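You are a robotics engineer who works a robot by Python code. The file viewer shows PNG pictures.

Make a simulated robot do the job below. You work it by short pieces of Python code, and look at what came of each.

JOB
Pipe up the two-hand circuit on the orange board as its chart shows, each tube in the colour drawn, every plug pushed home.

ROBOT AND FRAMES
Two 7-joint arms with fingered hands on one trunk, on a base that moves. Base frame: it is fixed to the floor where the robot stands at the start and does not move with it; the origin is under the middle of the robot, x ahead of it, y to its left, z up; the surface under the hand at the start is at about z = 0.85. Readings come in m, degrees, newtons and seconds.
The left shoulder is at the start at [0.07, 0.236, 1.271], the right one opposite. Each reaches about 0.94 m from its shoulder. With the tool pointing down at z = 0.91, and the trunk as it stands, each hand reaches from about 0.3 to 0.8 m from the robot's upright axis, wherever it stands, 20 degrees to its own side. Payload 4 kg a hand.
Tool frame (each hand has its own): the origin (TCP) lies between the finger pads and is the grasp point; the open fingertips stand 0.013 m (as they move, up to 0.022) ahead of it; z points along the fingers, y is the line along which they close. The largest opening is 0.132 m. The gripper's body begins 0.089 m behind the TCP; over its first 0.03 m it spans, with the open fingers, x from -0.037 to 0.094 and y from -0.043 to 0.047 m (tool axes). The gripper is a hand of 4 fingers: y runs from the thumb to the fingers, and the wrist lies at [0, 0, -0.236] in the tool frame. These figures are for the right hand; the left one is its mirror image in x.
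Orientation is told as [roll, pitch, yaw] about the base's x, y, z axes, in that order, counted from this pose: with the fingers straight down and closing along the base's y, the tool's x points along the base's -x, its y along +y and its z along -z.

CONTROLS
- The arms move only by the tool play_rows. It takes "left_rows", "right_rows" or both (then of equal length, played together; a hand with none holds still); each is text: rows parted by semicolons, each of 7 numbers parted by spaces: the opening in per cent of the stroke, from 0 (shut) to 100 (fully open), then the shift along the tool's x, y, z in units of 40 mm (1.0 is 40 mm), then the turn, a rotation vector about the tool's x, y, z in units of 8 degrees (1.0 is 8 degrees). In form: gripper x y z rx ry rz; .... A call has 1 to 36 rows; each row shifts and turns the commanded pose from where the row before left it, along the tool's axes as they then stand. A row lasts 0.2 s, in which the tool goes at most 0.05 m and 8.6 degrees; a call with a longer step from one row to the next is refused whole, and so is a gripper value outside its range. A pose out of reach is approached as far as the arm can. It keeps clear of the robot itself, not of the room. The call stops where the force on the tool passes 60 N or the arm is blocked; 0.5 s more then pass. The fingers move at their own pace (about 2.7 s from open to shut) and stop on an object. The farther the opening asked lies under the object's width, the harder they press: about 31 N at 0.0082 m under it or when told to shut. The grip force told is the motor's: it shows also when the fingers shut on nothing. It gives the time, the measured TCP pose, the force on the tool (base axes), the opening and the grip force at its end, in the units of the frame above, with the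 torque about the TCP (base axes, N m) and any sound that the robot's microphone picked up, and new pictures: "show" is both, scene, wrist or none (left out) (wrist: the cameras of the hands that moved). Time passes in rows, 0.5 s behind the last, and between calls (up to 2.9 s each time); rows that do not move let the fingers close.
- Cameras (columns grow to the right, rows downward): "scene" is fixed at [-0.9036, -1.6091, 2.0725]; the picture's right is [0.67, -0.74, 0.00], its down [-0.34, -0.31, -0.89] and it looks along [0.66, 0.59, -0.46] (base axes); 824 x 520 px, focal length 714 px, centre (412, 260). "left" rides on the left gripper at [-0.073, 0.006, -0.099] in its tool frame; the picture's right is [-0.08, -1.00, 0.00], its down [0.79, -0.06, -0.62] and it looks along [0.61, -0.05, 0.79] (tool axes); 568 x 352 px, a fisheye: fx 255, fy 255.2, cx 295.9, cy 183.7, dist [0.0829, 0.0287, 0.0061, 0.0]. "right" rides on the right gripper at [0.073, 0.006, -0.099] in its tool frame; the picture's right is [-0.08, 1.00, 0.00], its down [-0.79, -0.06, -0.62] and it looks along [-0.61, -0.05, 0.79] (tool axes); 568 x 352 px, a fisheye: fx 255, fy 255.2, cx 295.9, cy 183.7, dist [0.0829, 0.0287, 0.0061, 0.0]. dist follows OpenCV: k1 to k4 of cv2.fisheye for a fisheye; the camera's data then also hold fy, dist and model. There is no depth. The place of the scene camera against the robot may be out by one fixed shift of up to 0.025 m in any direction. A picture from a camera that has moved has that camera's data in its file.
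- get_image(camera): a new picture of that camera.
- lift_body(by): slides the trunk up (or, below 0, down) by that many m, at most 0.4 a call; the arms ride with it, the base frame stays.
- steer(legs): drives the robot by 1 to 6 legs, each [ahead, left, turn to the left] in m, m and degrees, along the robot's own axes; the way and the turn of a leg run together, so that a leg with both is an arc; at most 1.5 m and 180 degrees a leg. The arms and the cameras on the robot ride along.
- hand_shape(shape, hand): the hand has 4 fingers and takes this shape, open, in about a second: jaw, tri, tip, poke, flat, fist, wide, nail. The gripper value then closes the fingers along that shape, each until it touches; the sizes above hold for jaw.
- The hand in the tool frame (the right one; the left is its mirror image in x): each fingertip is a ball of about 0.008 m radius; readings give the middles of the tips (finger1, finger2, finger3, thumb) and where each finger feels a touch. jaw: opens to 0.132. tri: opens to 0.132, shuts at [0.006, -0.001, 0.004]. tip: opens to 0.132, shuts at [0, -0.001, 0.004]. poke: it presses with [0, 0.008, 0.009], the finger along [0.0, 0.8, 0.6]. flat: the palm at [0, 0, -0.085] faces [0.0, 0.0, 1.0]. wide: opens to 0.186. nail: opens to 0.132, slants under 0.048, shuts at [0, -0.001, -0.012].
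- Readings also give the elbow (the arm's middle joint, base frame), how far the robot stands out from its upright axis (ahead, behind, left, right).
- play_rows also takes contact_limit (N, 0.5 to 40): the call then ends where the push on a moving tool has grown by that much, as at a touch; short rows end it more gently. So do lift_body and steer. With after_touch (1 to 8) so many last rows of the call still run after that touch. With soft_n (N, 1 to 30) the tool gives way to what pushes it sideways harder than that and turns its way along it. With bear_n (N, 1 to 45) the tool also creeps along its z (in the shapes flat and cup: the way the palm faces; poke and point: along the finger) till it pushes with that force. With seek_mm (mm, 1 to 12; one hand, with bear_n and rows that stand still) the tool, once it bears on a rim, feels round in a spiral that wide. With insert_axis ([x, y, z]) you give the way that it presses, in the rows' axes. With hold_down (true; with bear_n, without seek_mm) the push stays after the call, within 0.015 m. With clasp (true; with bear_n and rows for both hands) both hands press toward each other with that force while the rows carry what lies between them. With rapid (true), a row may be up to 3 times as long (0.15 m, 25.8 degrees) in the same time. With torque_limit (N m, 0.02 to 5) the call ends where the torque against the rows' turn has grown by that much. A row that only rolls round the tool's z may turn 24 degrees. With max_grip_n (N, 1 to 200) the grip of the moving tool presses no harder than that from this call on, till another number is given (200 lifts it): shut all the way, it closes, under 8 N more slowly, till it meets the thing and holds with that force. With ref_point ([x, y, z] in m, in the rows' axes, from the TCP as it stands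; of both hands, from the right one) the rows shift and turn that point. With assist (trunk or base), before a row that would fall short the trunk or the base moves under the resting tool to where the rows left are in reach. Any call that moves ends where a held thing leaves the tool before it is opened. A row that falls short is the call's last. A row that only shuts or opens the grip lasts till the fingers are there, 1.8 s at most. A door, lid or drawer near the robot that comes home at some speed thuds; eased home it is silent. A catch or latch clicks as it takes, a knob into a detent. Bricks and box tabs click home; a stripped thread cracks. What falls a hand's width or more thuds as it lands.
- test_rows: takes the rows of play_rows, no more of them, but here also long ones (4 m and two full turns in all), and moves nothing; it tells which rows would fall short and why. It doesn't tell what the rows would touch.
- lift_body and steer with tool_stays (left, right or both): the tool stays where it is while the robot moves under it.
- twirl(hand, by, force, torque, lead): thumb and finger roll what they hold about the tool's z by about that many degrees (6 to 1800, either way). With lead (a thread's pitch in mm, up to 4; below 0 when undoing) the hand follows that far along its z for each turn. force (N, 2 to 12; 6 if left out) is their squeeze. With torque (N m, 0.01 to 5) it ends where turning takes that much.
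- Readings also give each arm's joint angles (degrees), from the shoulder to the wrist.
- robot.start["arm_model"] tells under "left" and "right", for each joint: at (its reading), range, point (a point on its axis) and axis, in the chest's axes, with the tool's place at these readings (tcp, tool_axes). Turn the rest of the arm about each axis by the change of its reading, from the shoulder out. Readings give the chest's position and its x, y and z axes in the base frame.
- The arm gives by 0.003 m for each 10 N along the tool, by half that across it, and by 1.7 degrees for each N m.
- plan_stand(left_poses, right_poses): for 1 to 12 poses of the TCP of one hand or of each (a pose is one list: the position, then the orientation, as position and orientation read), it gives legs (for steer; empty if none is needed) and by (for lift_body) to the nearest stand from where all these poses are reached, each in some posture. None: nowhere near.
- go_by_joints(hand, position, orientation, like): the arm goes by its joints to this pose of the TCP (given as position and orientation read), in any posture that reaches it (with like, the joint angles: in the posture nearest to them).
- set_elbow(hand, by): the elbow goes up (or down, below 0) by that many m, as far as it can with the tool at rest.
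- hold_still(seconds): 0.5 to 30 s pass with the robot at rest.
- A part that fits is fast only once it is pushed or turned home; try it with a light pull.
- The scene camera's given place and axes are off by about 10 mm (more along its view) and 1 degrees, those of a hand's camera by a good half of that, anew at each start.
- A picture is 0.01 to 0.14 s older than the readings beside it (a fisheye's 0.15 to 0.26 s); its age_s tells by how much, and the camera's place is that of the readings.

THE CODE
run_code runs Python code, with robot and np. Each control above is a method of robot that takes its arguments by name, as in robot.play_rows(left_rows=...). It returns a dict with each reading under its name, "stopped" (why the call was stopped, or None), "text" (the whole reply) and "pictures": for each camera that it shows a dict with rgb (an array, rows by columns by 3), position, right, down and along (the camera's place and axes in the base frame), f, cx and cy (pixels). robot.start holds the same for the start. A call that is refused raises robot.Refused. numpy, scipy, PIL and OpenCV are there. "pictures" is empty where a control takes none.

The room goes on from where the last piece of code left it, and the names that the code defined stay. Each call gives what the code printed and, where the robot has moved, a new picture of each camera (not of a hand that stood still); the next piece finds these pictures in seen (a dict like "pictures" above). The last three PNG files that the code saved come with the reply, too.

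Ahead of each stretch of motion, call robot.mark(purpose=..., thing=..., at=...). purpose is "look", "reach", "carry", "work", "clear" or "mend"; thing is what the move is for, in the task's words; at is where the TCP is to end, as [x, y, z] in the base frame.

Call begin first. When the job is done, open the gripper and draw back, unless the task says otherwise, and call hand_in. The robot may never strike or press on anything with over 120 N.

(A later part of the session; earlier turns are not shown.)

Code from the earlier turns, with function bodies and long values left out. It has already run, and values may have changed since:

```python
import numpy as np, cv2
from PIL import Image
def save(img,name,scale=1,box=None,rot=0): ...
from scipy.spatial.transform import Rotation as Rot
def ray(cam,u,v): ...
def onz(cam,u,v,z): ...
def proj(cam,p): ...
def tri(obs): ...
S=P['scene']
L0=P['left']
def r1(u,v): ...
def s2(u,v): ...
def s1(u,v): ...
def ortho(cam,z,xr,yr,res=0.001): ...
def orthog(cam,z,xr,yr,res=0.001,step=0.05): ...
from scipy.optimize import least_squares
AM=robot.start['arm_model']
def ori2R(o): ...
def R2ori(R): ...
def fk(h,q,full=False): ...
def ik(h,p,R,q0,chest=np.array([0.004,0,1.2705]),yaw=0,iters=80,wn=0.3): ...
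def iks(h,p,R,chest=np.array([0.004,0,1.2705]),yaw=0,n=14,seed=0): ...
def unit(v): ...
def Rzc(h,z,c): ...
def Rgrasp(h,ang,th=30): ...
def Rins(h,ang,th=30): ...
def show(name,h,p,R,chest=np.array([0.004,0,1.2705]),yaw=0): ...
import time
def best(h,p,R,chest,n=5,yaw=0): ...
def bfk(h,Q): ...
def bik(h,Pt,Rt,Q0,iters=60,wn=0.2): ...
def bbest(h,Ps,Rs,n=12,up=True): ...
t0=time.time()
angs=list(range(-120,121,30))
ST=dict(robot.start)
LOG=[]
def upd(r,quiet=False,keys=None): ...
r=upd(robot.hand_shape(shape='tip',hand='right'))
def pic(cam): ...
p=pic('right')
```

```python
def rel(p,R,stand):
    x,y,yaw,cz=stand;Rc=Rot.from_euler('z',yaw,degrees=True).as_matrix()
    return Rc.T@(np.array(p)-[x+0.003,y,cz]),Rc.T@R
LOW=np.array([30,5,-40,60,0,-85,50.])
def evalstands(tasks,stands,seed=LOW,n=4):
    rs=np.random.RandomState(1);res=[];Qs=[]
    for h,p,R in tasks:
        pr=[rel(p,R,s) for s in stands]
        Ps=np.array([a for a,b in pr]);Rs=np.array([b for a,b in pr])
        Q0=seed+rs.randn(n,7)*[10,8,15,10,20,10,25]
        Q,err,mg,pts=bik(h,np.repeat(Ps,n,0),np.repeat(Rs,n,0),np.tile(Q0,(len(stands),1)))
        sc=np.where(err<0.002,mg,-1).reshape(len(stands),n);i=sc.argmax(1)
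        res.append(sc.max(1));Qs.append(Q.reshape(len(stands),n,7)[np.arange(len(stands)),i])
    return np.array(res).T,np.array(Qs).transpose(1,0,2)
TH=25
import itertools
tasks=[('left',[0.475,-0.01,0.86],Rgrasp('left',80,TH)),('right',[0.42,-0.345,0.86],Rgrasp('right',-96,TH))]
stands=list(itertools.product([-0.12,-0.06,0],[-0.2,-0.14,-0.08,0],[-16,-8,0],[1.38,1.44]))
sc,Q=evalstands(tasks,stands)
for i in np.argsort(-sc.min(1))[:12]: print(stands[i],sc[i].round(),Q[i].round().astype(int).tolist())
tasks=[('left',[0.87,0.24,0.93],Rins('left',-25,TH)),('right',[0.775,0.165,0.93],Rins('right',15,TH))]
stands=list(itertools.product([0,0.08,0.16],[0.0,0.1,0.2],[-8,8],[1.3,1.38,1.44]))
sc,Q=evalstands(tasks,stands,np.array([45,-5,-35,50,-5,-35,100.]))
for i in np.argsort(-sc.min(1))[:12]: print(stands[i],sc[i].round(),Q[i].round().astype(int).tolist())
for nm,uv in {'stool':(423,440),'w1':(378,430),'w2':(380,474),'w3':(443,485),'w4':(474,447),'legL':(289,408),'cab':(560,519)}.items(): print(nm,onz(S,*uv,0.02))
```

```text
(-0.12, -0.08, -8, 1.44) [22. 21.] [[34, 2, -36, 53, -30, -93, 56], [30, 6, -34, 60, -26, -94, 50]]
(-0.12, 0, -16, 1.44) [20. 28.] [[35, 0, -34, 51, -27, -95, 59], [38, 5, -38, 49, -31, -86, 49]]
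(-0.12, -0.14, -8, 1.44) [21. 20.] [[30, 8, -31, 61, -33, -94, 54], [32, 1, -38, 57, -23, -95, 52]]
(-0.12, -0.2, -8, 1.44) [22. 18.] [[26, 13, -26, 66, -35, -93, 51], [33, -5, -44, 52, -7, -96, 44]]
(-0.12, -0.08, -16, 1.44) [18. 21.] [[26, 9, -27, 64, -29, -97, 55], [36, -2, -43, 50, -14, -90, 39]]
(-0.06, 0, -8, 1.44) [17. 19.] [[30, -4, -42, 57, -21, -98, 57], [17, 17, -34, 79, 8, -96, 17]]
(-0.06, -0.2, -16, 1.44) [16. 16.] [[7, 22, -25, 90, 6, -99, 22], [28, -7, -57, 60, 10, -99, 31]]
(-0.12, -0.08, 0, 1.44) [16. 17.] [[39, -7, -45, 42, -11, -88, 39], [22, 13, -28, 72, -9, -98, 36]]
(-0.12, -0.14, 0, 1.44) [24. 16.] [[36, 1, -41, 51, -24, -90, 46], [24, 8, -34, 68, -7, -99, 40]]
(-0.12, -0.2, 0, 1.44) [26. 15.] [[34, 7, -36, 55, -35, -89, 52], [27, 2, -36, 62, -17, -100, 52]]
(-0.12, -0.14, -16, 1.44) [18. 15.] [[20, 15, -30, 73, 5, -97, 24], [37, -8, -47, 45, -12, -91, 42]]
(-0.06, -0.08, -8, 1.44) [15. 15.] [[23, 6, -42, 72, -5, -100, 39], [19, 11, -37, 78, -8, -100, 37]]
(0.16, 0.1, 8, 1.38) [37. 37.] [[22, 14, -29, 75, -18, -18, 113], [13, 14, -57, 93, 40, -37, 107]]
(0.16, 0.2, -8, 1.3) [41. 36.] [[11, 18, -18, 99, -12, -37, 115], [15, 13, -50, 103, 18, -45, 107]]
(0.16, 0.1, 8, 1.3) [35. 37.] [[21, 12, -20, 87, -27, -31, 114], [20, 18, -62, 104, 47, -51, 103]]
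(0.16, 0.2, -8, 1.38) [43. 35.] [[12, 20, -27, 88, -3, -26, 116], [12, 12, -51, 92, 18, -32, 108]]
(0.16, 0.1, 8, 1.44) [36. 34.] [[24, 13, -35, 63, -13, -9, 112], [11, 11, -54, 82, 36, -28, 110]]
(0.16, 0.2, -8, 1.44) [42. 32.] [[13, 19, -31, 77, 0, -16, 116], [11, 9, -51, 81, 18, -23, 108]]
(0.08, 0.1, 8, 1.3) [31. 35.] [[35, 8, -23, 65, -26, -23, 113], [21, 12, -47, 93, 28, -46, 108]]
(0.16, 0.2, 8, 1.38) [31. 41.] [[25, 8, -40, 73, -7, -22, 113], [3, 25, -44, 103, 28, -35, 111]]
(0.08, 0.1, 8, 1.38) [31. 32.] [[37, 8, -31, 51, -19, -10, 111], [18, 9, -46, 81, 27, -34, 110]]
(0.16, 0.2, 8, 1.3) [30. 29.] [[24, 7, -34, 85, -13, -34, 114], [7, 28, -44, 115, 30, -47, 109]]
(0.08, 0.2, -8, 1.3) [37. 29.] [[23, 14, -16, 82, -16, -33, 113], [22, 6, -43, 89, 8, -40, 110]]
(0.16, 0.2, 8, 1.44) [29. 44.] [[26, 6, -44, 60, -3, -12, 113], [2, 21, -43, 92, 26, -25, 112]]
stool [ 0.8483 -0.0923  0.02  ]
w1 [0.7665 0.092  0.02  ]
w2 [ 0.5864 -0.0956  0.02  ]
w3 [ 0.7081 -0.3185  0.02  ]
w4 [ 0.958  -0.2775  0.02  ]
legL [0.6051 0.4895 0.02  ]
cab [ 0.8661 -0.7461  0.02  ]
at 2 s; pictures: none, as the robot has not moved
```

```python
def pose(h): return np.array(ST[h+'_position']),ori2R(ST[h+'_orientation'])
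def stand(): 
    x,y,a=ST['robot x, y, heading']; return (x,y,a,ST['chest position'][2])
def solve(h,p,R,seed=LOW,n=8,st=None):
    sc,Q=evalstands([(h,p,R)],[st or stand()],np.array(seed,float),n); return Q[0,0],sc[0,0]
def gbj(h,p,R,seed=LOW):
    q,m=solve(h,p,R,seed); print('like',q.round(),m)
    return upd(robot.go_by_joints(hand=h,position=[float(v) for v in p],orientation=[float(v) for v in R2ori(R)],like=[float(v) for v in q]),keys=[h])
robot.mark(purpose='reach',thing='plugs of the red tube',at=[0.47,0.02,1.10])
upd(robot.lift_body(by=0.17))
upd(robot.steer(legs=[[-0.10,0.0,-12]]))
print(stand())
gbj('left',[0.47,0.02,1.10],Rgrasp('left',20,15))
pL=pic('left')
save(pL['rgb'],'l1.png',2.5,None,2)
```

```text
t 4.4 stopped None
  left [0.4427, 0.2, 1.2944] [0.1, 0.1, 0.2] F [-0.2, -0.3, 1.2] T [-0.01, 0.01, 0.02] w 0.1321 g 0.1 q [135, 41, -115, 121, -79, 32, -104]
  right [0.4625, -0.2271, 1.3106] [0.0, 0.0, 0.0] F [0.4, -0.6, 0.3] T [0.01, 0.01, -0.01] w 0.132 g 0.0 q [-27, 146, 40, 118, -61, 40, 72]
t 6.2 stopped None
  left [0.3705, 0.1122, 1.2971] [0.1, -0.1, -12.4] F [-0.7, -0.5, 0.1] T [0.04, -0.01, -0.02] w 0.1321 g 0.0 q [135, 41, -115, 121, -79, 32, -104]
  right [0.2989, -0.3112, 1.3106] [0.0, -0.1, -12.4] F [0.1, -0.4, -0.1] T [0.02, -0.02, -0.01] w 0.132 g 0.0 q [-27, 146, 40, 118, -61, 40, 72]
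(-0.0994, 0.0088, -12.3, 1.4385)
like [  20.    3.  -21.  109.   -4. -115.  -34.] -1.0
t 11.8 stopped None
  left [0.4701, 0.0203, 1.0996] [-0.3, 15.1, -160.2] F [0.3, -0.4, 0.4] T [-0.02, 0.01, -0.02] w 0.1321 g 0.0 q [109, 19, -122, 103, -68, -2, 114]
at 12 s; pictures: scene, right, left, l1.png
```

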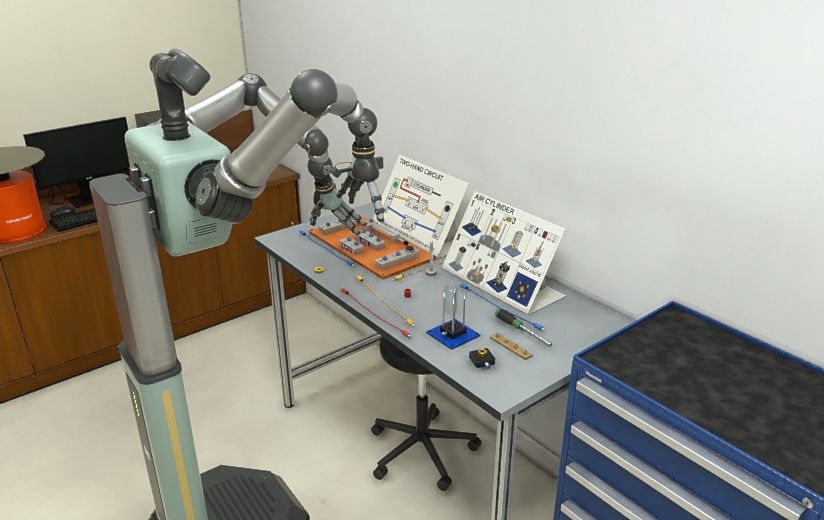

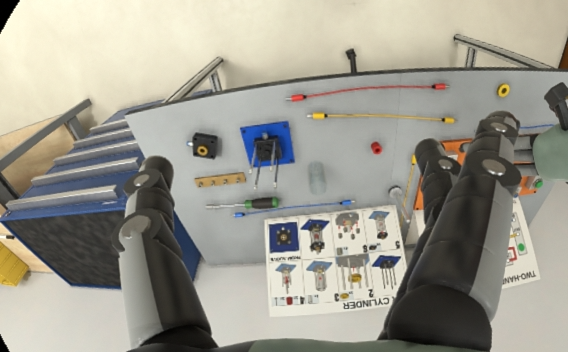

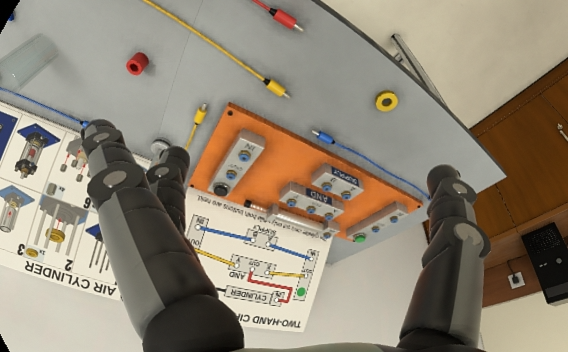

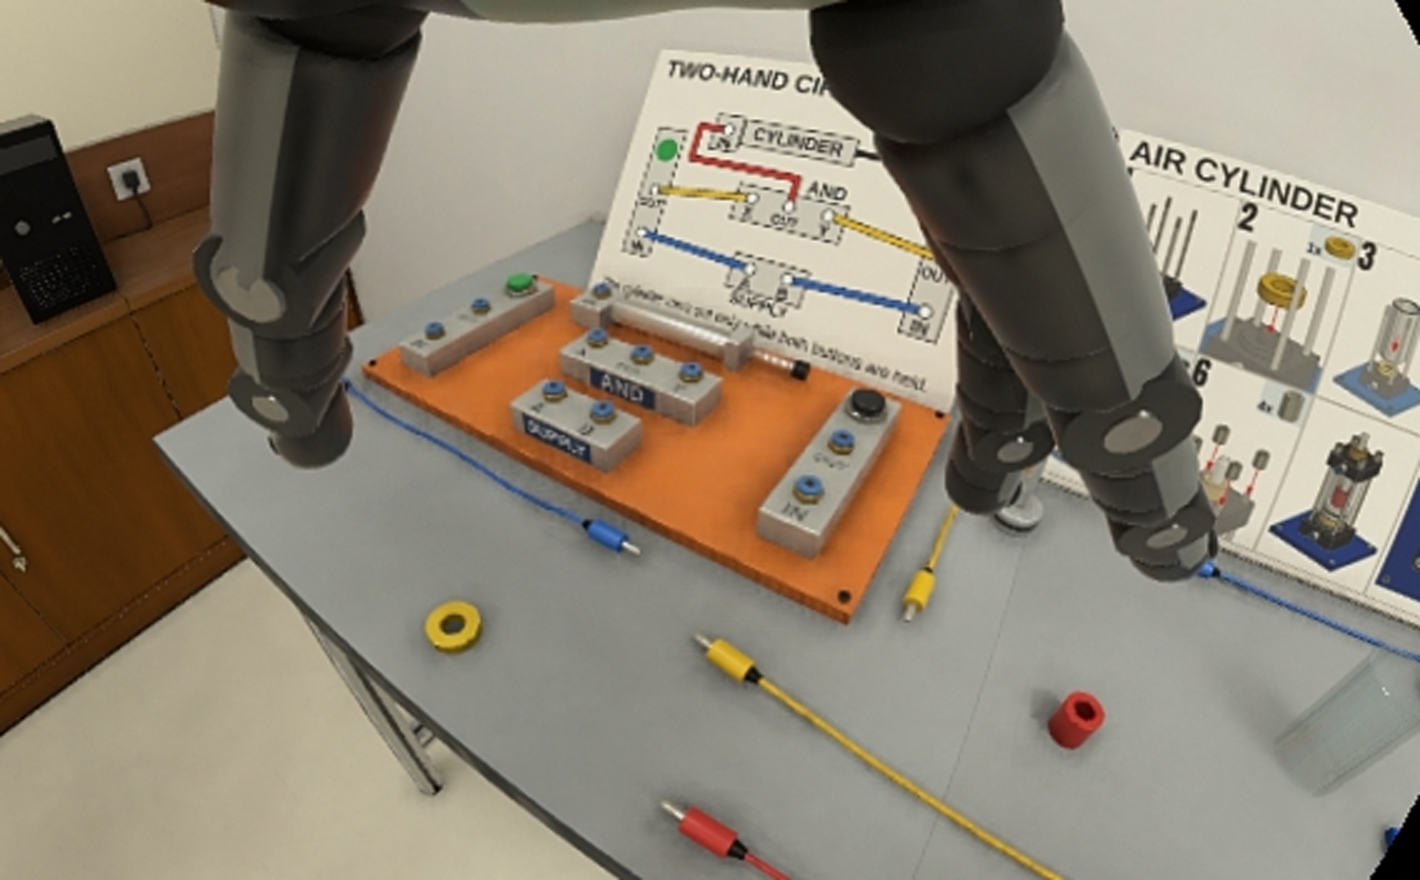

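```python
from scipy.spatial.transform import Slerp
from scipy.interpolate import CubicSpline
def mkpath(start,wps,n=None,vmax=0.04,wmax=7.5,ease=True):
    """smooth path through waypoints [(p,R)], returns list of poses (without start)"""
    ps=np.array([start[0]]+[w[0] for w in wps],float);Rs=Rot.from_matrix([start[1]]+[w[1] for w in wps])
    d=np.maximum(np.linalg.norm(np.diff(ps,axis=0),axis=1)/vmax,np.degrees((Rs[:-1].inv()*Rs[1:]).magnitude())/wmax)+1e-6
    s=np.r_[0,np.cumsum(d)]
    from scipy.interpolate import PchipInterpolator
    fp=PchipInterpolator(s,ps) if len(s)>2 else (lambda t:ps[0]+np.outer(t/s[-1],ps[1]-ps[0]))
    fr=Slerp(s,Rs)
    N=n or max(1,int(np.ceil(s[-1]+(1 if ease and s[-1]>1.5 else 0))))
    while True:
        w=np.ones(N)
        if ease and N>=3: w[0]=w[-1]=0.5
        t=np.clip(np.cumsum(w)/w.sum()*s[-1],0,s[-1])
        pp=fp(t);RR=fr(t)
        if n or np.linalg.norm(np.diff(np.r_[ps[:1],pp],axis=0),axis=1).max()<0.048:break
        N+=1
    return [(pp[i],RR[i].as_matrix()) for i in range(N)]
def torows(start,poses,g):
    p,R=start;out=[]
    gs=g if hasattr(g,'__len__') else [g]*len(poses)
    for (p2,R2),gg in zip(poses,gs):
        d=R.T@(p2-p)/0.04;w=np.degrees(Rot.from_matrix(R.T@R2).as_rotvec())/8
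        out.append('%.1f %.4f %.4f %.4f %.4f %.4f %.4f'%(gg,*d,*w));p,R=p2,R2
    return '; '.join(out)
GR={'left':100,'right':100}
def build(L=None,R=None,gl=None,gr=None,**pk):
    W={h:w for h,w in (('left',L),('right',R)) if w is not None}
    paths={h:mkpath(pose(h),w,**pk) for h,w in W.items()}
    N=max(len(p) for p in paths.values())
    pk2={k:v for k,v in pk.items() if k!='n'}
    paths={h:(p if len(p)==N else mkpath(pose(h),W[h],n=N,**pk2)) for h,p in paths.items()}
    G={'left':GR['left'] if gl is None else gl,'right':GR['right'] if gr is None else gr}
    return {h+'_rows':torows(pose(h),p,G[h]) for h,p in paths.items()},G,paths
def test(L=None,R=None,**pk):
    rows,G,paths=build(L,R,**pk);r=robot.test_rows(**rows);print(len(list(paths.values())[0]),'rows:',r['text']);return r
def move(L=None,R=None,gl=None,gr=None,kw={},quiet=False,**pk):
    rows,G,paths=build(L,R,gl,gr,**pk)
    r=robot.play_rows(**rows,**kw)
    for h in paths: GR[h]=G[h][-1] if hasattr(G[h],'__len__') else G[h]
    upd(r,quiet,keys=list(paths))
    for h in paths:
        p,Rr=pose(h);print('   err',h,((p-paths[h][-1][0])*1000).round(1),'mm',round(np.degrees(Rot.from_matrix(Rr@paths[h][-1][1].T).magnitude()),1),'deg')
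    return r
def l1(u,v): return r1(u,v)
print(onz(pL,*l1(706,829),0.856),onz(pL,*l1(667,805),0.856),onz(pL,*l1(745,853),0.856))
Rg=Rgrasp('left',80,TH);pg=np.array([0.475,-0.01,0.86])
test(L=[(pg+[0,0,0.08],Rg),(pg,Rg)])
for z in (0.86,0.93,0.97,1.0):
    print(z,solve('left',[0.475,-0.01,z],Rg),solve('left',[0.475,-0.01,z],Rg,seed=[100,10,-120,80,-68,0,160]))
    print(z,solve('right',[0.42,-0.345,z],Rgrasp('right',-96,TH)))
```

```text
[0.4811 0.006  0.856 ] [0.4845 0.0279 0.856 ] [ 0.4775 -0.0153  0.856 ]
12 rows: every row is in reach
left fingertips at the last pose, as now bent (base frame): [[0.571, -0.054, 0.861], [0.548, -0.022, 0.856], [0.578, -0.013, 0.88], [0.4, 0.003, 0.857]]
0.86 (array([ 34.4674,  -3.2898, -38.4843,  50.1247, -20.7559, -95.2641,  55.6132]), np.float64(19.710238692829577)) (array([  64.2357,  -22.0799, -147.    ,   16.3648,  -71.48  ,   19.4097,  145.5817]), np.float64(-1.0))
0.86 (array([ 30.8573,  10.6256, -31.4938,  60.1737, -36.3324, -90.3228,  51.8664]), np.float64(24.677240130628462))
0.93 (array([  32.3002,   -0.7357,  -40.3292,   66.0665,   -0.717 , -107.5881,   36.5011]), np.float64(7.411857403326167)) (array([  74.4389,   -9.8577, -116.3203,   38.4373,  -84.    ,   -5.9977,  145.98  ]), np.float64(0.0))
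0.93 (array([  26.8616,   12.1241,  -32.4979,   76.6058,   -0.2725, -102.5801,   17.7601]), np.float64(12.419893135297997))
0.97 (array([  32.9783,   -0.0214,  -39.7254,   71.9564,    0.305 , -113.536 ,   34.4372]), np.float64(1.463994604076447)) (array([  82.7663,   -8.0797, -122.7494,   50.4667,  -83.266 ,    3.1569,  153.4299]), np.float64(0.7339813092960839))
0.97 (array([  27.5579,   12.62  ,  -31.1583,   81.9989,   -0.0463, -108.2883,   15.8579]), np.float64(6.711743626893977))
1.0 (array([  33.9166,    1.668 ,  -41.9772,   75.4983,    7.2866, -115.    ,   28.6584]), np.float64(-1.0)) (array([  88.1796,   -7.3243, -125.1349,   56.7836,  -82.834 ,    7.8834,  156.7311]), np.float64(1.1659750409048826))
1.0 (array([  28.5002,   12.8261,  -30.2968,   85.4391,    0.2219, -112.4141,   14.363 ]), np.float64(2.58594683174033))
at 12 s; pictures: scene
```

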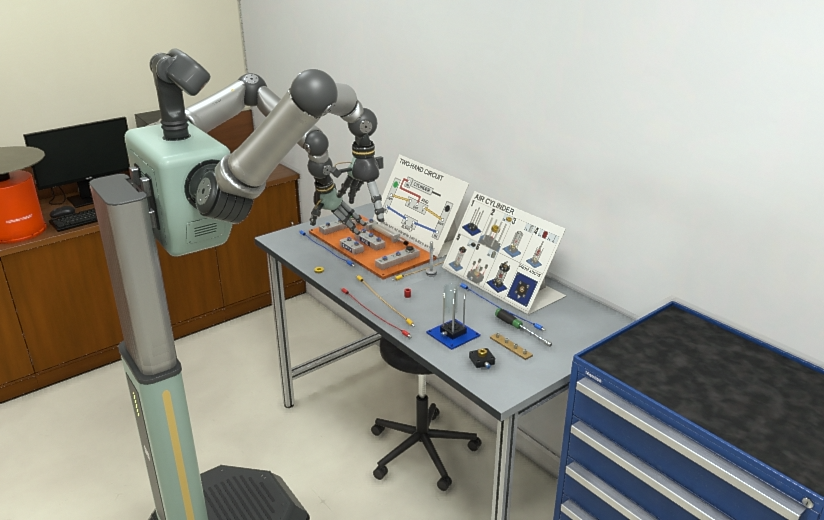

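```python
pR=pic('right'); pS=pic('scene')
def score(rgb,col):
    a=rgb.astype(float);r,g,b=a[...,0],a[...,1],a[...,2];s=r+g+b+30
    if col=='red': return (r-np.maximum(g,b)*1.0-0.8*np.abs(g-b))/s
    if col=='yellow': return (np.minimum(r,g*1.25)-b-1.2*np.maximum(0,r-1.3*g))/s
    if col=='blue': return (b-r)/s
    if col=='green': return (g-np.maximum(r,b))/s
    if col=='dark': return -a.sum(-1)/765
def blob(cam,uv,col,rad=14,frac=0.5,ret=False):
    sc=score(cam['rgb'],col);u,v=int(round(uv[0])),int(round(uv[1]))
    u0,v0=max(0,u-rad),max(0,v-rad);w=sc[v0:v+rad+1,u0:u+rad+1]
    k=4;W=cv2.resize(w,None,fx=k,fy=k,interpolation=cv2.INTER_CUBIC)
    bg=np.median(w);thr=bg+frac*(np.percentile(w,99.5)-bg)
    m=(W>thr).astype(np.uint8);n,lab,stt,cen=cv2.connectedComponentsWithStats(m)
    if n<2:return None
    cen=(cen+.5)/k-.5+[u0,v0]
    i=1+np.argmax(stt[1:,4]/(1+(np.linalg.norm(cen[1:]-uv,axis=1)/ (rad/3))**2))
    mm=(lab==i).astype(np.uint8);cs,_=cv2.findContours(mm,cv2.RETR_EXTERNAL,cv2.CHAIN_APPROX_NONE)
    M=cv2.moments(cs[0]);c=(np.array([M['m10'],M['m01']])/M['m00']+.5)/k-.5+[u0,v0]
    return (c,(cs[0][:,0]+.5)/k-.5+[u0,v0]) if ret else c
FE={'redL':('red',[0.478,-0.003,0.856]),'redR':('red',[0.42,-0.343,0.856]),'yAL':('yellow',[0.572,0.02,0.856]),'yAR':('yellow',[0.476,-0.308,0.856]),'yBn':('yellow',[0.662,-0.085,0.856]),
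'bAR':('blue',[0.625,0.13,0.856]),'bBL':('blue',[0.762,-0.292,0.856]),'bBR':('blue',[0.72,-0.63,0.856]),'ring':('yellow',[0.52,0.168,0.854]),'rcyl':('red',[0.6,-0.186,0.862]),'green':('green',[0.845,0.32,0.905])}
def sheet(items,name,rad=20,k=4,cols=8):
    tiles=[]
    for cam,uv,lab in items:
        u,v=uv;M=np.array([[k,0,(rad-u)*k],[0,k,(rad-v)*k]],float)
        t=cv2.warpAffine(cam['rgb'],M,(2*rad*k,2*rad*k),flags=cv2.INTER_CUBIC)
        cv2.drawMarker(t,(rad*k,rad*k),(0,255,255),cv2.MARKER_CROSS,9,1);cv2.putText(t,lab,(2,12),0,0.4,(255,0,255),1);tiles.append(t)
    while len(tiles)%cols: tiles.append(np.zeros_like(tiles[0]))
    Image.fromarray(np.vstack([np.hstack(tiles[i:i+cols]) for i in range(0,len(tiles),cols)])).save(name)
V={'R0':('right',p),'L0':('left',L0),'R1':('right',pR),'L1':('left',pL),'S':('scene',pS)}
V['R0']=('right',[x[1] for x in LOG if x[0]=='right'][0])
OBS={};items=[]
for vn,(cn,cam) in V.items():
    for fn,(col,X) in FE.items():
        X=np.array(X)+([0.047,0,0] if cn=='scene' else 0)
        uv=proj(cam,X);H,Wd=cam['rgb'].shape[:2]
        if not(5<uv[0]<Wd-5 and 5<uv[1]<H-5):continue
        c=blob(cam,uv,col,rad=10 if cn=='scene' else 20)
        if c is None: continue
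        OBS[vn,fn]=c;items.append((cam,c,vn+' '+fn))
sheet(items,'sh.png')
```

```text
at 12 s; pictures: sh.png
```

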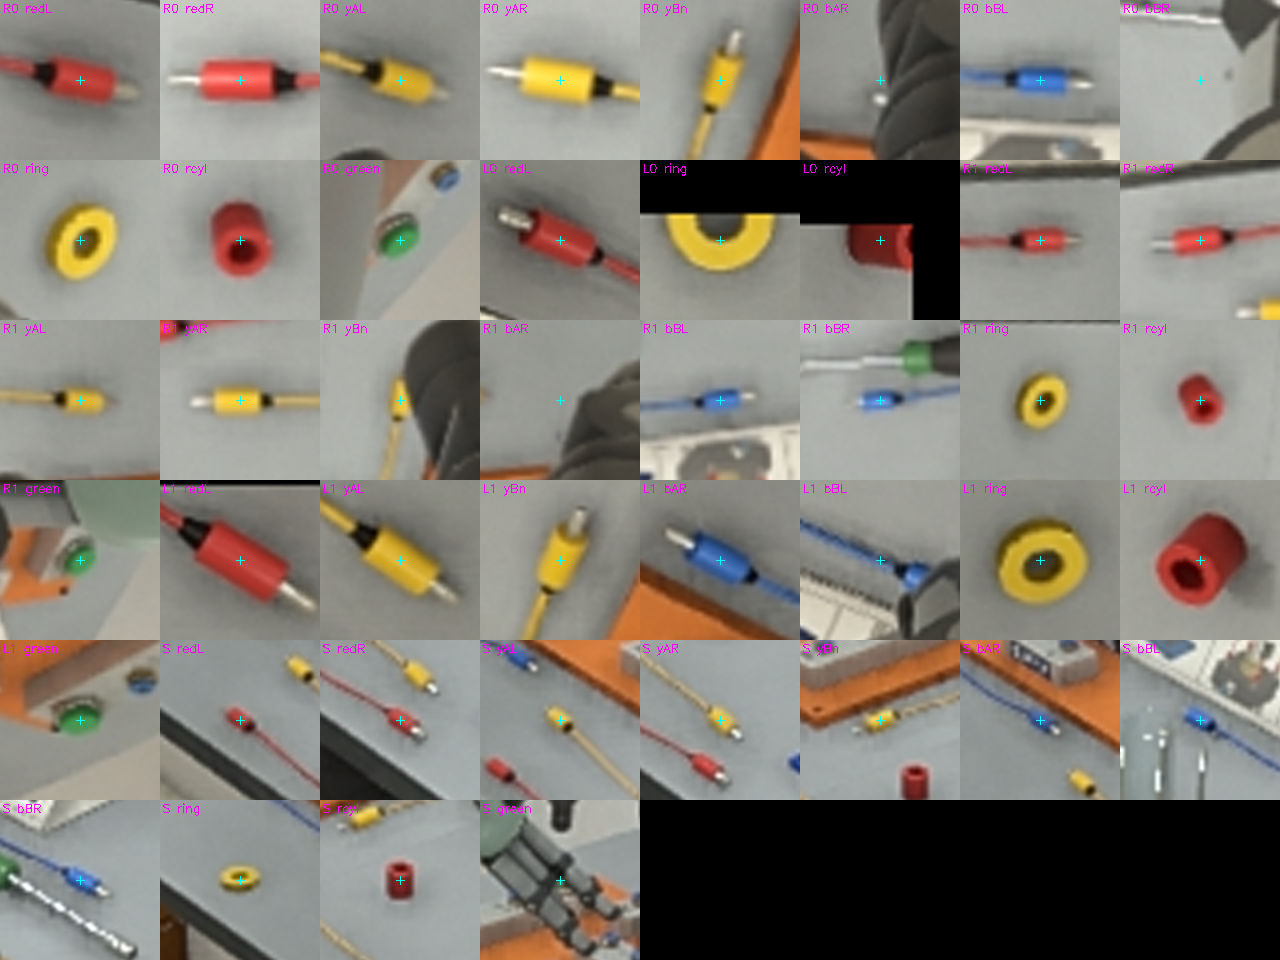

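```python
for k in [('R0','bAR'),('R0','bBR'),('L0','ring'),('L0','rcyl'),('R1','yBn'),('R1','bAR'),('L1','bBL'),('S','green')]: OBS.pop(k,None)
man={'L1':{'gIN':(433,328),'gOUT':(480,304),'A':(554,388),'B':(602,409),'X':(597,335),'AO':(641,352),'Y':(691,369),'kIN':(809,487),'kOUT':(842,439),'CY':(601,289)},
'R0':{'gIN':(36,390),'gOUT':(71,346),'kOUT':(376,355)}}
items=[]
for vn,d in man.items():
    for fn,uv in d.items():
        c=blob(V[vn][1],np.array(r1(*uv)),'blue',rad=7);OBS[vn,fn]=c;items.append((V[vn][1],c,vn+' '+fn))
for fn,uv in {'A':(295,493),'B':(331,516),'kIN':(474,589),'kOUT':(541,567),'gIN':(189,419),'gOUT':(252,402),'Y':(443,494)}.items():
    c=blob(S,np.array(s1(*uv)),'blue',rad=4);OBS['S0',fn]=c;items.append((S,c,'S0 '+fn))
V['S0']=('scene',S)
for vn,d in {'L1':{'sFR':(844,597),'sFL':(372,363),'sBR':(939,413)},'R0':{'sFR':(400,491),'sBR':(485,288)}}.items():
    for fn,uv in d.items():
        cam=V[vn][1];u,v=r1(*uv);u0,v0=int(round(u)),int(round(v));w=cam['rgb'][v0-3:v0+4,u0-3:u0+4,0].astype(float);w=np.clip(np.median(w)-15-w,0,None)
        yy,xx=np.mgrid[-3:4,-3:4];c=np.array([u0+(w*xx).sum()/w.sum(),v0+(w*yy).sum()/w.sum()]);OBS[vn,fn]=c;items.append((cam,c,vn+' '+fn))
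sheet(items,'sh.png',rad=10,k=8)
CAL={c:np.zeros(6) for c in('left','right','scene')}
def cc(cam,name,cal=None):
    c=(CAL if cal is None else cal)[name];Rm=np.column_stack([cam['right'],cam['down'],cam['along']])
    U,_,Vt=np.linalg.svd(Rm);Rm=U@Vt
    R2=Rm@Rot.from_rotvec(c[3:]).as_matrix();o=dict(cam)
    o.update(position=np.array(cam['position'])+Rm@c[:3],right=R2[:,0],down=R2[:,1],along=R2[:,2]);return o
PT={}
FLAT=['redL','redR','yAL','yAR','yBn','bAR','bBL','bBR','bAL']
PORTS=['gIN','gOUT','A','B','X','AO','Y','kIN','kOUT']
EXTRA=[]
def ba(verbose=True):
    names=sorted({f for v,f in OBS});cn=['left','right','scene']
    X0=[]
    for f in names:
        if f in PT: X0.append(PT[f]);continue
        ob=[(cc(V[v][1],V[v][0]),*OBS[v,g]) for v,g in OBS if g==f]
        X0.append(onz(*ob[0],0.9 if f in PORTS+['CY'] else 0.856))
    x0=np.r_[np.concatenate([CAL[c] for c in cn]),np.ravel(X0),0.856,0.905]
    keys=list(OBS)
    def res(x,det=False):
        cal={c:x[6*i:6*i+6] for i,c in enumerate(cn)};X=dict(zip(names,x[18:-2].reshape(-1,3)))
        cams={v:cc(V[v][1],V[v][0],cal) for v in V}
        e=np.array([proj(cams[v],X[f])-OBS[v,f] for v,f in keys])
        if det:return cal,X,e
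        pr=[cal['left']/([.004]*3+[.007]*3),cal['right']/([.004]*3+[.007]*3),cal['scene']/([.02]*3+[.015]*3)]
        pr.append([(X[f][2]-x[-2])/0.0004 for f in names if f in FLAT]);pr.append([(X[f][2]-x[-1])/0.0004 for f in names if f in PORTS])
        pr.append([(X[f][2]-x[-1])/0.02 for f in names if f=='CY'])
        pr.append([(X[f][2]-0.862)/0.01 for f in names if f[0]=='s'])
        for fn in EXTRA: pr.append(fn(cal,X,x))
        return np.concatenate([e.ravel()/0.4]+pr)
    s=least_squares(res,x0,loss='soft_l1',f_scale=2,x_scale=0.001)
    cal,X,e=res(s.x,True);CAL.update(cal);PT.update(X)
    sd=np.sqrt(np.diag(np.linalg.pinv(s.jac.T@s.jac)))
    if verbose:
        for i,c in enumerate(cn):print(c,(CAL[c][:3]*1000).round(1),np.degrees(CAL[c][3:]).round(2),'sd',(sd[6*i:6*i+3]*1000).round(1),np.degrees(sd[6*i+3:6*i+6]).round(2))
        print('zflat,zport',s.x[-2:],sd[-2:],'rms',np.sqrt((e**2).mean()))
        print('big',[(k,ee.round(1).tolist()) for k,ee in zip(keys,e) if np.abs(ee).max()>1])
        print({f:PT[f].round(4).tolist() for f in names})
ba()
```

```text
left [-10.3   0.4  -2.1] [-0.04  0.14 -0.11] sd [1.8 2.3 2. ] [0.21 0.23 0.23]
right [3.4 0.9 0.5] [-1.06  0.65  0.2 ] sd [1.8 1.7 2.6] [0.16 0.15 0.21]
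scene [-15.7  14.4   5.3] [ 0.17 -0.43  0.19] sd [ 9.5  8.7 11.5] [0.19 0.22 0.22]
zflat,zport [0.8578 0.8967] [0.0032 0.0033] rms 0.2503593608697466
big [(('S0', 'A'), [0.2, -2.3])]
{'A': [0.7214, 0.2268, 0.8967], 'AO': [0.8016, 0.1893, 0.8967], 'B': [0.714, 0.1781, 0.8967], 'CY': [0.9, 0.2853, 0.8967], 'X': [0.8108, 0.2384, 0.8967], 'Y': [0.7931, 0.1401, 0.8967], 'bAR': [0.6352, 0.1334, 0.8578], 'bBL': [0.7771, -0.286, 0.8577], 'bBR': [0.7314, -0.6152, 0.8577], 'gIN': [0.7603, 0.391, 0.8967], 'gOUT': [0.8199, 0.3816, 0.8967], 'green': [0.8691, 0.3676, 0.9007], 'kIN': [0.6987, 0.0138, 0.8966], 'kOUT': [0.7577, 0.0046, 0.8967], 'rcyl': [0.6094, -0.1783, 0.8618], 'redL': [0.4831, -0.0052, 0.8578], 'redR': [0.4289, -0.3345, 0.8578], 'ring': [0.5277, 0.1796, 0.8552], 'sBR': [0.8768, -0.0651, 0.86], 'sFL': [0.7245, 0.4512, 0.862], 'sFR': [0.6449, -0.0285, 0.8642], 'yAL': [0.5789, 0.0209, 0.8577], 'yAR': [0.4848, -0.2993, 0.8578], 'yBn': [0.6759, -0.0749, 0.8577]}
at 12 s; pictures: sh.png
```

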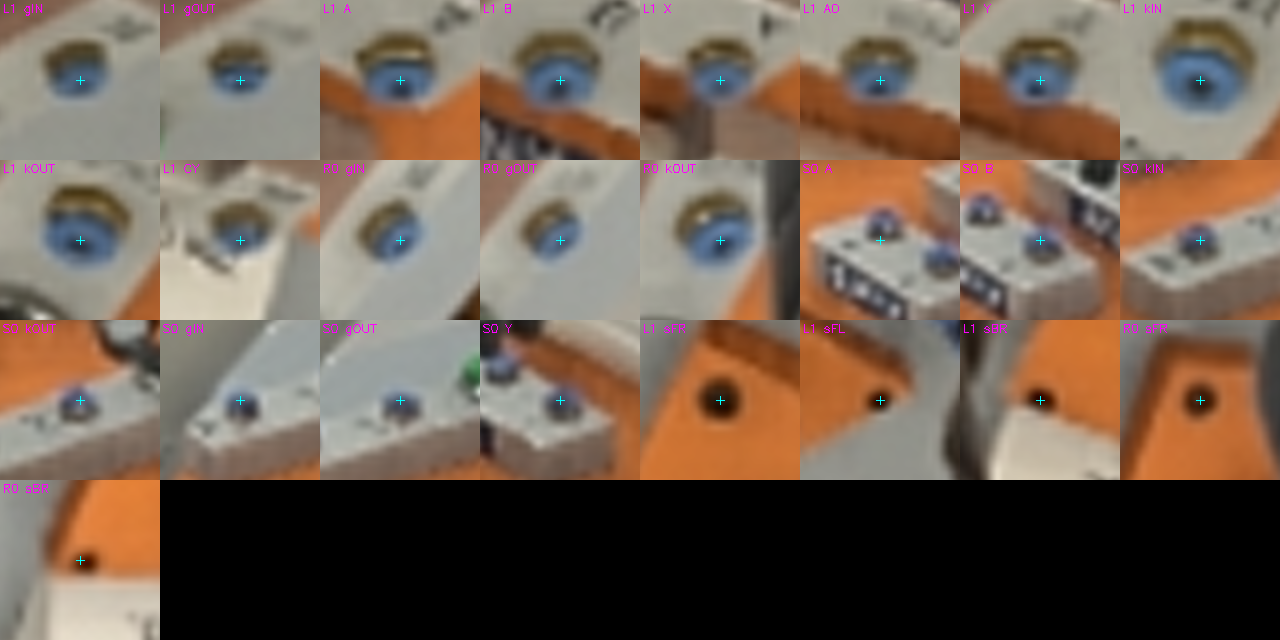

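```python
OBS.pop(('S0','A'));OBS.pop(('R0','sBR'));OBS.pop(('L1','sBR'));ba(False)
def C(v): return cc(V[v][1],V[v][0])
def axis_from(cam,uv_tip,uv_back,z=0.857):
    a=onz(cam,*uv_tip,z)-onz(cam,*uv_back,z);return np.degrees(np.arctan2(a[1],a[0])),np.linalg.norm(a)
print(axis_from(C('L1'),l1(665,805),l1(743,852)),axis_from(C('R0'),r1(930,779),r1(850,777)))
pg=PT['redL'].copy();Rg=Rgrasp('left',80,TH)
test(L=[(pg+[0,-0.01,0.06],Rg),(pg,Rg),(pg+[0,0,0.05],Rgrasp('left',80,-10)),(pg+[0.02,0,0.13],Rins('left',-40,TH))])
test(L=[(pg+[0,-0.01,0.06],Rg),(pg,Rg),(pg+[0,0,0.05],Rgrasp('left',80,-10)),(pg+[0.02,0,0.13],Rins('left',-10,TH))])
Rr=Rgrasp('right',-96,TH);pr=PT['redR'].copy()
test(R=[(pr+[0,0.01,0.08],Rr),(pr,Rr)])
```

```text
(np.float64(81.61381026232475), np.float64(0.043627417540392385)) (np.float64(-100.33336654013121), np.float64(0.04721609565336883))
26 rows: every row is in reach
left fingertips at the last pose, as now bent (base frame): [[0.568, 0.072, 1.013], [0.554, 0.048, 0.986], [0.553, 0.085, 0.971], [0.457, -0.067, 0.987]]
29 rows: left hand would fall short: row 10 (row 10: joint 2, 3 at its end (1 is at the shoulder); short by 0.01 m and 0.0 degrees; another posture of the arm reaches the last pose; with assist the robot looks for a place from which the rows are in reach)
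left fingertips at the last pose, as now bent (base frame): [[0.52, 0.094, 1.013], [0.52, 0.066, 0.986], [0.501, 0.098, 0.971], [0.494, -0.082, 0.987]]
15 rows: right hand would fall short: row 6, 7, 8, 9, 10, 11, 12, 13, 14, 15 (row 6: joint 1, 2 at its end (1 is at the shoulder); short by 0.028 m and 6.0 degrees; another posture of the arm reaches the last pose; with assist the robot looks for a place from which the rows are in reach)
right fingertips at the last pose, as now bent (base frame): [[0.53, -0.319, 0.857], [0.503, -0.343, 0.853], [0.526, -0.361, 0.876], [0.354, -0.327, 0.854]]
at 12 s; pictures: scene
```

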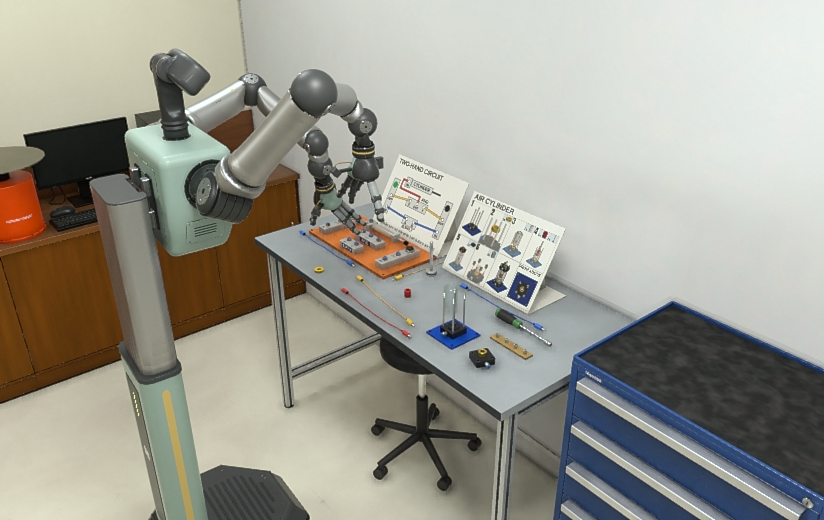

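```python
def chestT():
    return np.array(ST['chest position']),np.array(ST['chest axes']).T
HP={'tcp':[0,0,0.013],'sp1':[0.023,0.1,-0.011],'sp3':[-0.023,0.1,-0.011],'th':[0,-0.076,0.005],'cam':[0.094,0,-0.089],'wr':[0,0,-0.236]}
def simj(h,q0,q1,n=9):
    c,Rc=chestT()
    for t in np.linspace(0,1,n):
        q=np.array(q0)*(1-t)+np.array(q1)*t;p,R,pts,_=fk(h,q,True);p=Rc@p+c;R=Rc@R
        m=np.array([1 if h=='right' else -1,1,1])
        print(round(t,2),p.round(2),'z',R[:,2].round(2),'low',round(min((p+R@(np.array(v)*m))[2] for v in HP.values()),3),'elbow',(Rc@pts[3]+c).round(2))
Rg=Rgrasp('left',81,TH);Rr=Rgrasp('right',-99,TH)
preL=PT['redL']+[0,0,0.095];preR=PT['redR']+[0,0,0.11]
qL,m=solve('left',preL,Rg);print(qL,m);simj('left',ST['left_joint angles'],qL)
qR,m=solve('right',preR,Rr);print(qR,m);simj('right',ST['right_joint angles'],qR)
print(ST['chest axes'])
```

```text
[  33.3866   -0.2836  -39.1925   68.0622    0.1445 -110.4704   35.054 ] 4.529611069013313
0.0 [0.47 0.02 1.1 ] z [ 0.25  0.09 -0.96] low 1.089 elbow [0.36 0.24 1.53]
0.12 [ 0.48 -0.11  1.1 ] z [ 0.35 -0.21 -0.91] low 1.074 elbow [0.37 0.22 1.48]
0.25 [ 0.49 -0.21  1.12] z [ 0.46 -0.43 -0.78] low 1.082 elbow [0.37 0.2  1.43]
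0.38 [ 0.52 -0.27  1.16] z [ 0.58 -0.52 -0.62] low 1.108 elbow [0.36 0.19 1.38]
0.5 [ 0.56 -0.28  1.18] z [ 0.71 -0.46 -0.53] low 1.124 elbow [0.35 0.18 1.33]
0.62 [ 0.59 -0.24  1.17] z [ 0.8  -0.26 -0.55] low 1.11 elbow [0.33 0.17 1.28]
0.75 [ 0.61 -0.17  1.12] z [ 0.74  0.01 -0.67] low 1.064 elbow [0.3  0.16 1.24]
0.88 [ 0.57 -0.08  1.03] z [ 0.49  0.26 -0.83] low 1.0 elbow [0.27 0.16 1.2 ]
1.0 [ 0.48 -0.    0.95] z [ 0.06  0.42 -0.91] low 0.939 elbow [0.22 0.16 1.16]
[  29.669    10.7789  -32.3279   78.2302    0.9446 -108.4547   18.5128] 6.545318284126708
0.0 [ 0.3  -0.31  1.31] z [ 0.  0. -1.] low 1.299 elbow [ 0.04 -0.44  1.7 ]
0.12 [ 0.39 -0.42  1.35] z [ 0.45  0.05 -0.89] low 1.332 elbow [-0.03 -0.51  1.65]
0.25 [ 0.43 -0.55  1.38] z [ 0.74 -0.08 -0.67] low 1.347 elbow [-0.09 -0.56  1.57]
0.38 [ 0.42 -0.68  1.35] z [ 0.82 -0.32 -0.47] low 1.313 elbow [-0.12 -0.58  1.48]
0.5 [ 0.4  -0.76  1.27] z [ 0.72 -0.55 -0.42] low 1.222 elbow [-0.12 -0.58  1.37]
0.62 [ 0.39 -0.76  1.15] z [ 0.53 -0.67 -0.52] low 1.099 elbow [-0.09 -0.54  1.28]
0.75 [ 0.4  -0.67  1.03] z [ 0.32 -0.65 -0.69] low 0.991 elbow [-0.04 -0.49  1.2 ]
0.88 [ 0.42 -0.52  0.96] z [ 0.12 -0.54 -0.83] low 0.94 elbow [ 0.03 -0.41  1.16]
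1.0 [ 0.43 -0.33  0.97] z [-0.07 -0.42 -0.91] low 0.954 elbow [ 0.1  -0.32  1.15]
[[0.9768, -0.2142, -0.0036], [0.2142, 0.9768, 0.0005], [0.0034, -0.0012, 1.0]]
at 12 s; pictures: none, as the robot has not moved
```

```python
def rotw(R,axis,deg): return Rot.from_rotvec(np.radians(deg)*unit(axis)).as_matrix()@R
wL=(PT['redL']+[0.0,0,0.20],rotw(Rg,[0.16,0.99,0],-28))
wR=(PT['redR']+[0.0,0,0.24],rotw(Rr,[0.16,0.99,0],-32))
for h,w in (('left',wL),('right',wR)):
    q,m=solve(h,*w);print(h,q.round(),m);simj(h,ST[h+'_joint angles'],q,7)
```

```text
left [  36.   15.  -56.   99.    0. -113.   56.] 1.5994322784704593
0.0 [0.47 0.02 1.1 ] z [ 0.25  0.09 -0.96] low 1.089 elbow [0.36 0.24 1.53]
0.17 [ 0.46 -0.12  1.09] z [ 0.36 -0.26 -0.89] low 1.057 elbow [0.37 0.23 1.47]
0.33 [ 0.46 -0.21  1.11] z [ 0.49 -0.5  -0.72] low 1.065 elbow [0.37 0.22 1.4 ]
0.5 [ 0.49 -0.24  1.15] z [ 0.66 -0.51 -0.54] low 1.091 elbow [0.35 0.22 1.34]
0.67 [ 0.52 -0.2   1.16] z [ 0.81 -0.31 -0.5 ] low 1.096 elbow [0.33 0.23 1.27]
0.83 [ 0.53 -0.11  1.12] z [ 0.78  0.03 -0.62] low 1.064 elbow [0.29 0.23 1.22]
1.0 [ 0.49 -0.01  1.06] z [ 0.48  0.35 -0.8 ] low 1.016 elbow [0.24 0.24 1.17]
right [  27.   28.  -41.  112.   -0. -105.   40.] 9.945982735238516
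0.0 [ 0.3  -0.31  1.31] z [ 0.  0. -1.] low 1.299 elbow [ 0.04 -0.44  1.7 ]
0.17 [ 0.38 -0.43  1.33] z [ 0.48  0.03 -0.88] low 1.31 elbow [-0.04 -0.52  1.64]
0.33 [ 0.41 -0.54  1.33] z [ 0.77 -0.11 -0.63] low 1.293 elbow [-0.1  -0.57  1.54]
0.5 [ 0.42 -0.61  1.28] z [ 0.83 -0.35 -0.44] low 1.233 elbow [-0.12 -0.58  1.42]
0.67 [ 0.42 -0.61  1.2 ] z [ 0.72 -0.53 -0.44] low 1.142 elbow [-0.1  -0.56  1.31]
0.83 [ 0.43 -0.51  1.12] z [ 0.56 -0.58 -0.59] low 1.066 elbow [-0.03 -0.5   1.22]
1.0 [ 0.43 -0.33  1.1 ] z [ 0.41 -0.49 -0.77] low 1.052 elbow [ 0.05 -0.41  1.17]
at 12 s; pictures: none, as the robot has not moved
```

```python
wL=(PT['redL']+[0.0,0,0.18],rotw(Rg,[0.16,0.99,0],-34))
wR=(PT['redR']+[0.0,0,0.25],rotw(Rr,[0.16,0.99,0],-35))
print(solve('left',*wL),solve('right',*wR))
robot.mark(purpose='reach',thing='left plug of the red tube',at=PT['redL'].tolist())
gbj('left',*wL,seed=[36,15,-56,95,0,-105,56])
V['L2']=('left',pic('left'))
robot.mark(purpose='reach',thing='right plug of the red tube',at=PT['redR'].tolist())
gbj('right',*wR,seed=[27,28,-41,112,0,-105,40])
V['R2']=('right',pic('right'))
test(L=[(PT['redL']+[0,0,0.045],Rg),(PT['redL'],Rg)])
test(R=[(PT['redR']+[0,0,0.045],Rr),(PT['redR'],Rr)])
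```

```text
(array([  36.9771,   18.0602,  -63.231 ,   99.0253,   -0.9038, -108.8242,   65.7139]), np.float64(6.175797956398071)) (array([  27.9628,   29.8987,  -42.639 ,  114.2519,   -0.8715, -104.2048,   43.8847]), np.float64(10.795198951067519))
like [  37.   18.  -64.   99.    0. -109.   65.] 6.176815507814084
t 15.7 stopped None
  left [0.4823, -0.0042, 1.0377] [36.3, 20.5, -84.6] F [0.2, -0.2, 0.2] T [0.0, 0.03, 0.0] w 0.1321 g 0.1 q [38, 19, -65, 100, 2, -110, 64]
like [  28.   30.  -43.  114.    0. -105.   43.] 10.498905955249967
t 21.9 stopped None
  right [0.4281, -0.3346, 1.1075] [37.9, -20.4, -114.0] F [-0.4, -0.5, 0.4] T [-0.01, 0.05, 0.03] w 0.132 g 0.0 q [28, 30, -43, 116, -1, -105, 45]
7 rows: every row is in reach
left fingertips at the last pose, as now bent (base frame): [[0.581, -0.047, 0.858], [0.558, -0.016, 0.853], [0.587, -0.006, 0.877], [0.409, 0.007, 0.853]]
8 rows: every row is in reach
right fingertips at the last pose, as now bent (base frame): [[0.531, -0.325, 0.857], [0.501, -0.348, 0.853], [0.525, -0.366, 0.876], [0.353, -0.323, 0.854]]
at 22 s; pictures: scene, right, left
```

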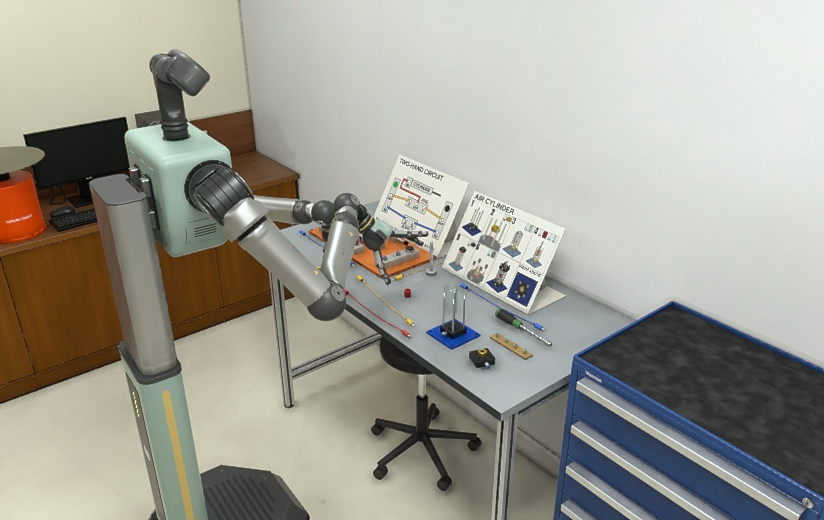

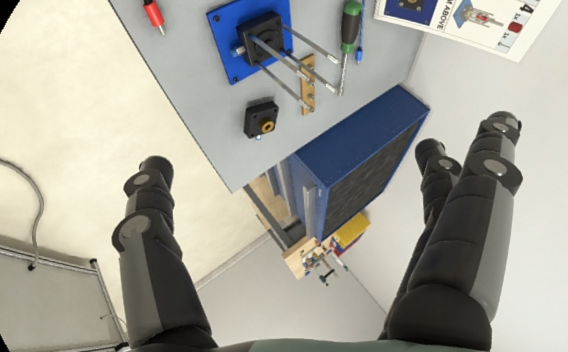

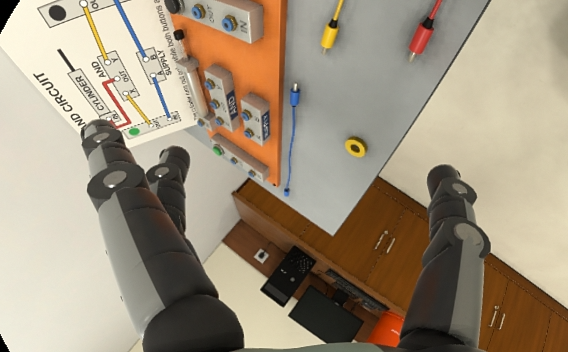

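```python
robot.mark(purpose='reach',thing='left plug of the red tube',at=PT['redL'].tolist())
move(L=[(PT['redL']+[0,0,0.042],Rg)],gl=20,n=10)
V['L3']=('left',pic('left'))
print(ST['left_fingertips'])
COL={k:v[0] for k,v in FE.items()};COL.update({k:'blue' for k in PORTS+['CY','bAL']})
def addobs(vn,feats,items,size=None):
    cam=C(vn)
    for fn in feats:
        uv=proj(cam,PT[fn]);H,Wd=cam['rgb'].shape[:2]
        if not(4<uv[0]<Wd-4 and 4<uv[1]<H-4):continue
        d=np.linalg.norm(PT[fn]-cam['position']);rad=int(max(5,cam['f']*1.15/d*(0.013 if fn in PORTS+['CY'] else 0.026)))
        c=blob(cam,uv,COL[fn],rad=rad)
        if c is None: continue
        OBS[vn,fn]=c;items.append((cam,c,vn+' '+fn+' %.1f'%np.linalg.norm(c-uv)))
items=[]
addobs('L2',['redL','yAL','bAR','ring','green','kIN','kOUT','A','B','X','AO','Y','CY','gIN','gOUT'],items)
addobs('R2',['redR','bBR'],items)
addobs('L3',['redL','yAL','bAR','ring'],items)
sheet(items,'sh.png')
save(V['L3'][1]['rgb'],'l1.png',2.5)
```

```text
t 24.3 stopped None
  left [0.484, -0.0059, 0.8985] [0.3, 24.8, -98.5] F [0.3, -0.2, -0.3] T [0.02, 0.01, 0.0] w 0.0262 g 0.1 q [33, -1, -40, 61, -2, -103, 39]
   {"left joints allow a turn about the tool's z of": [290.0, -190.0]}
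   err left [ 1.  -0.8 -1.1] mm 0.5 deg
[[-0.0232, 0.1012, -0.0111], [0.0, 0.0094, 0.0012], [0.0231, 0.1016, -0.0109], [0.0002, -0.0233, 0.0026]]
at 24 s; pictures: scene, left, sh.png, l1.png
```

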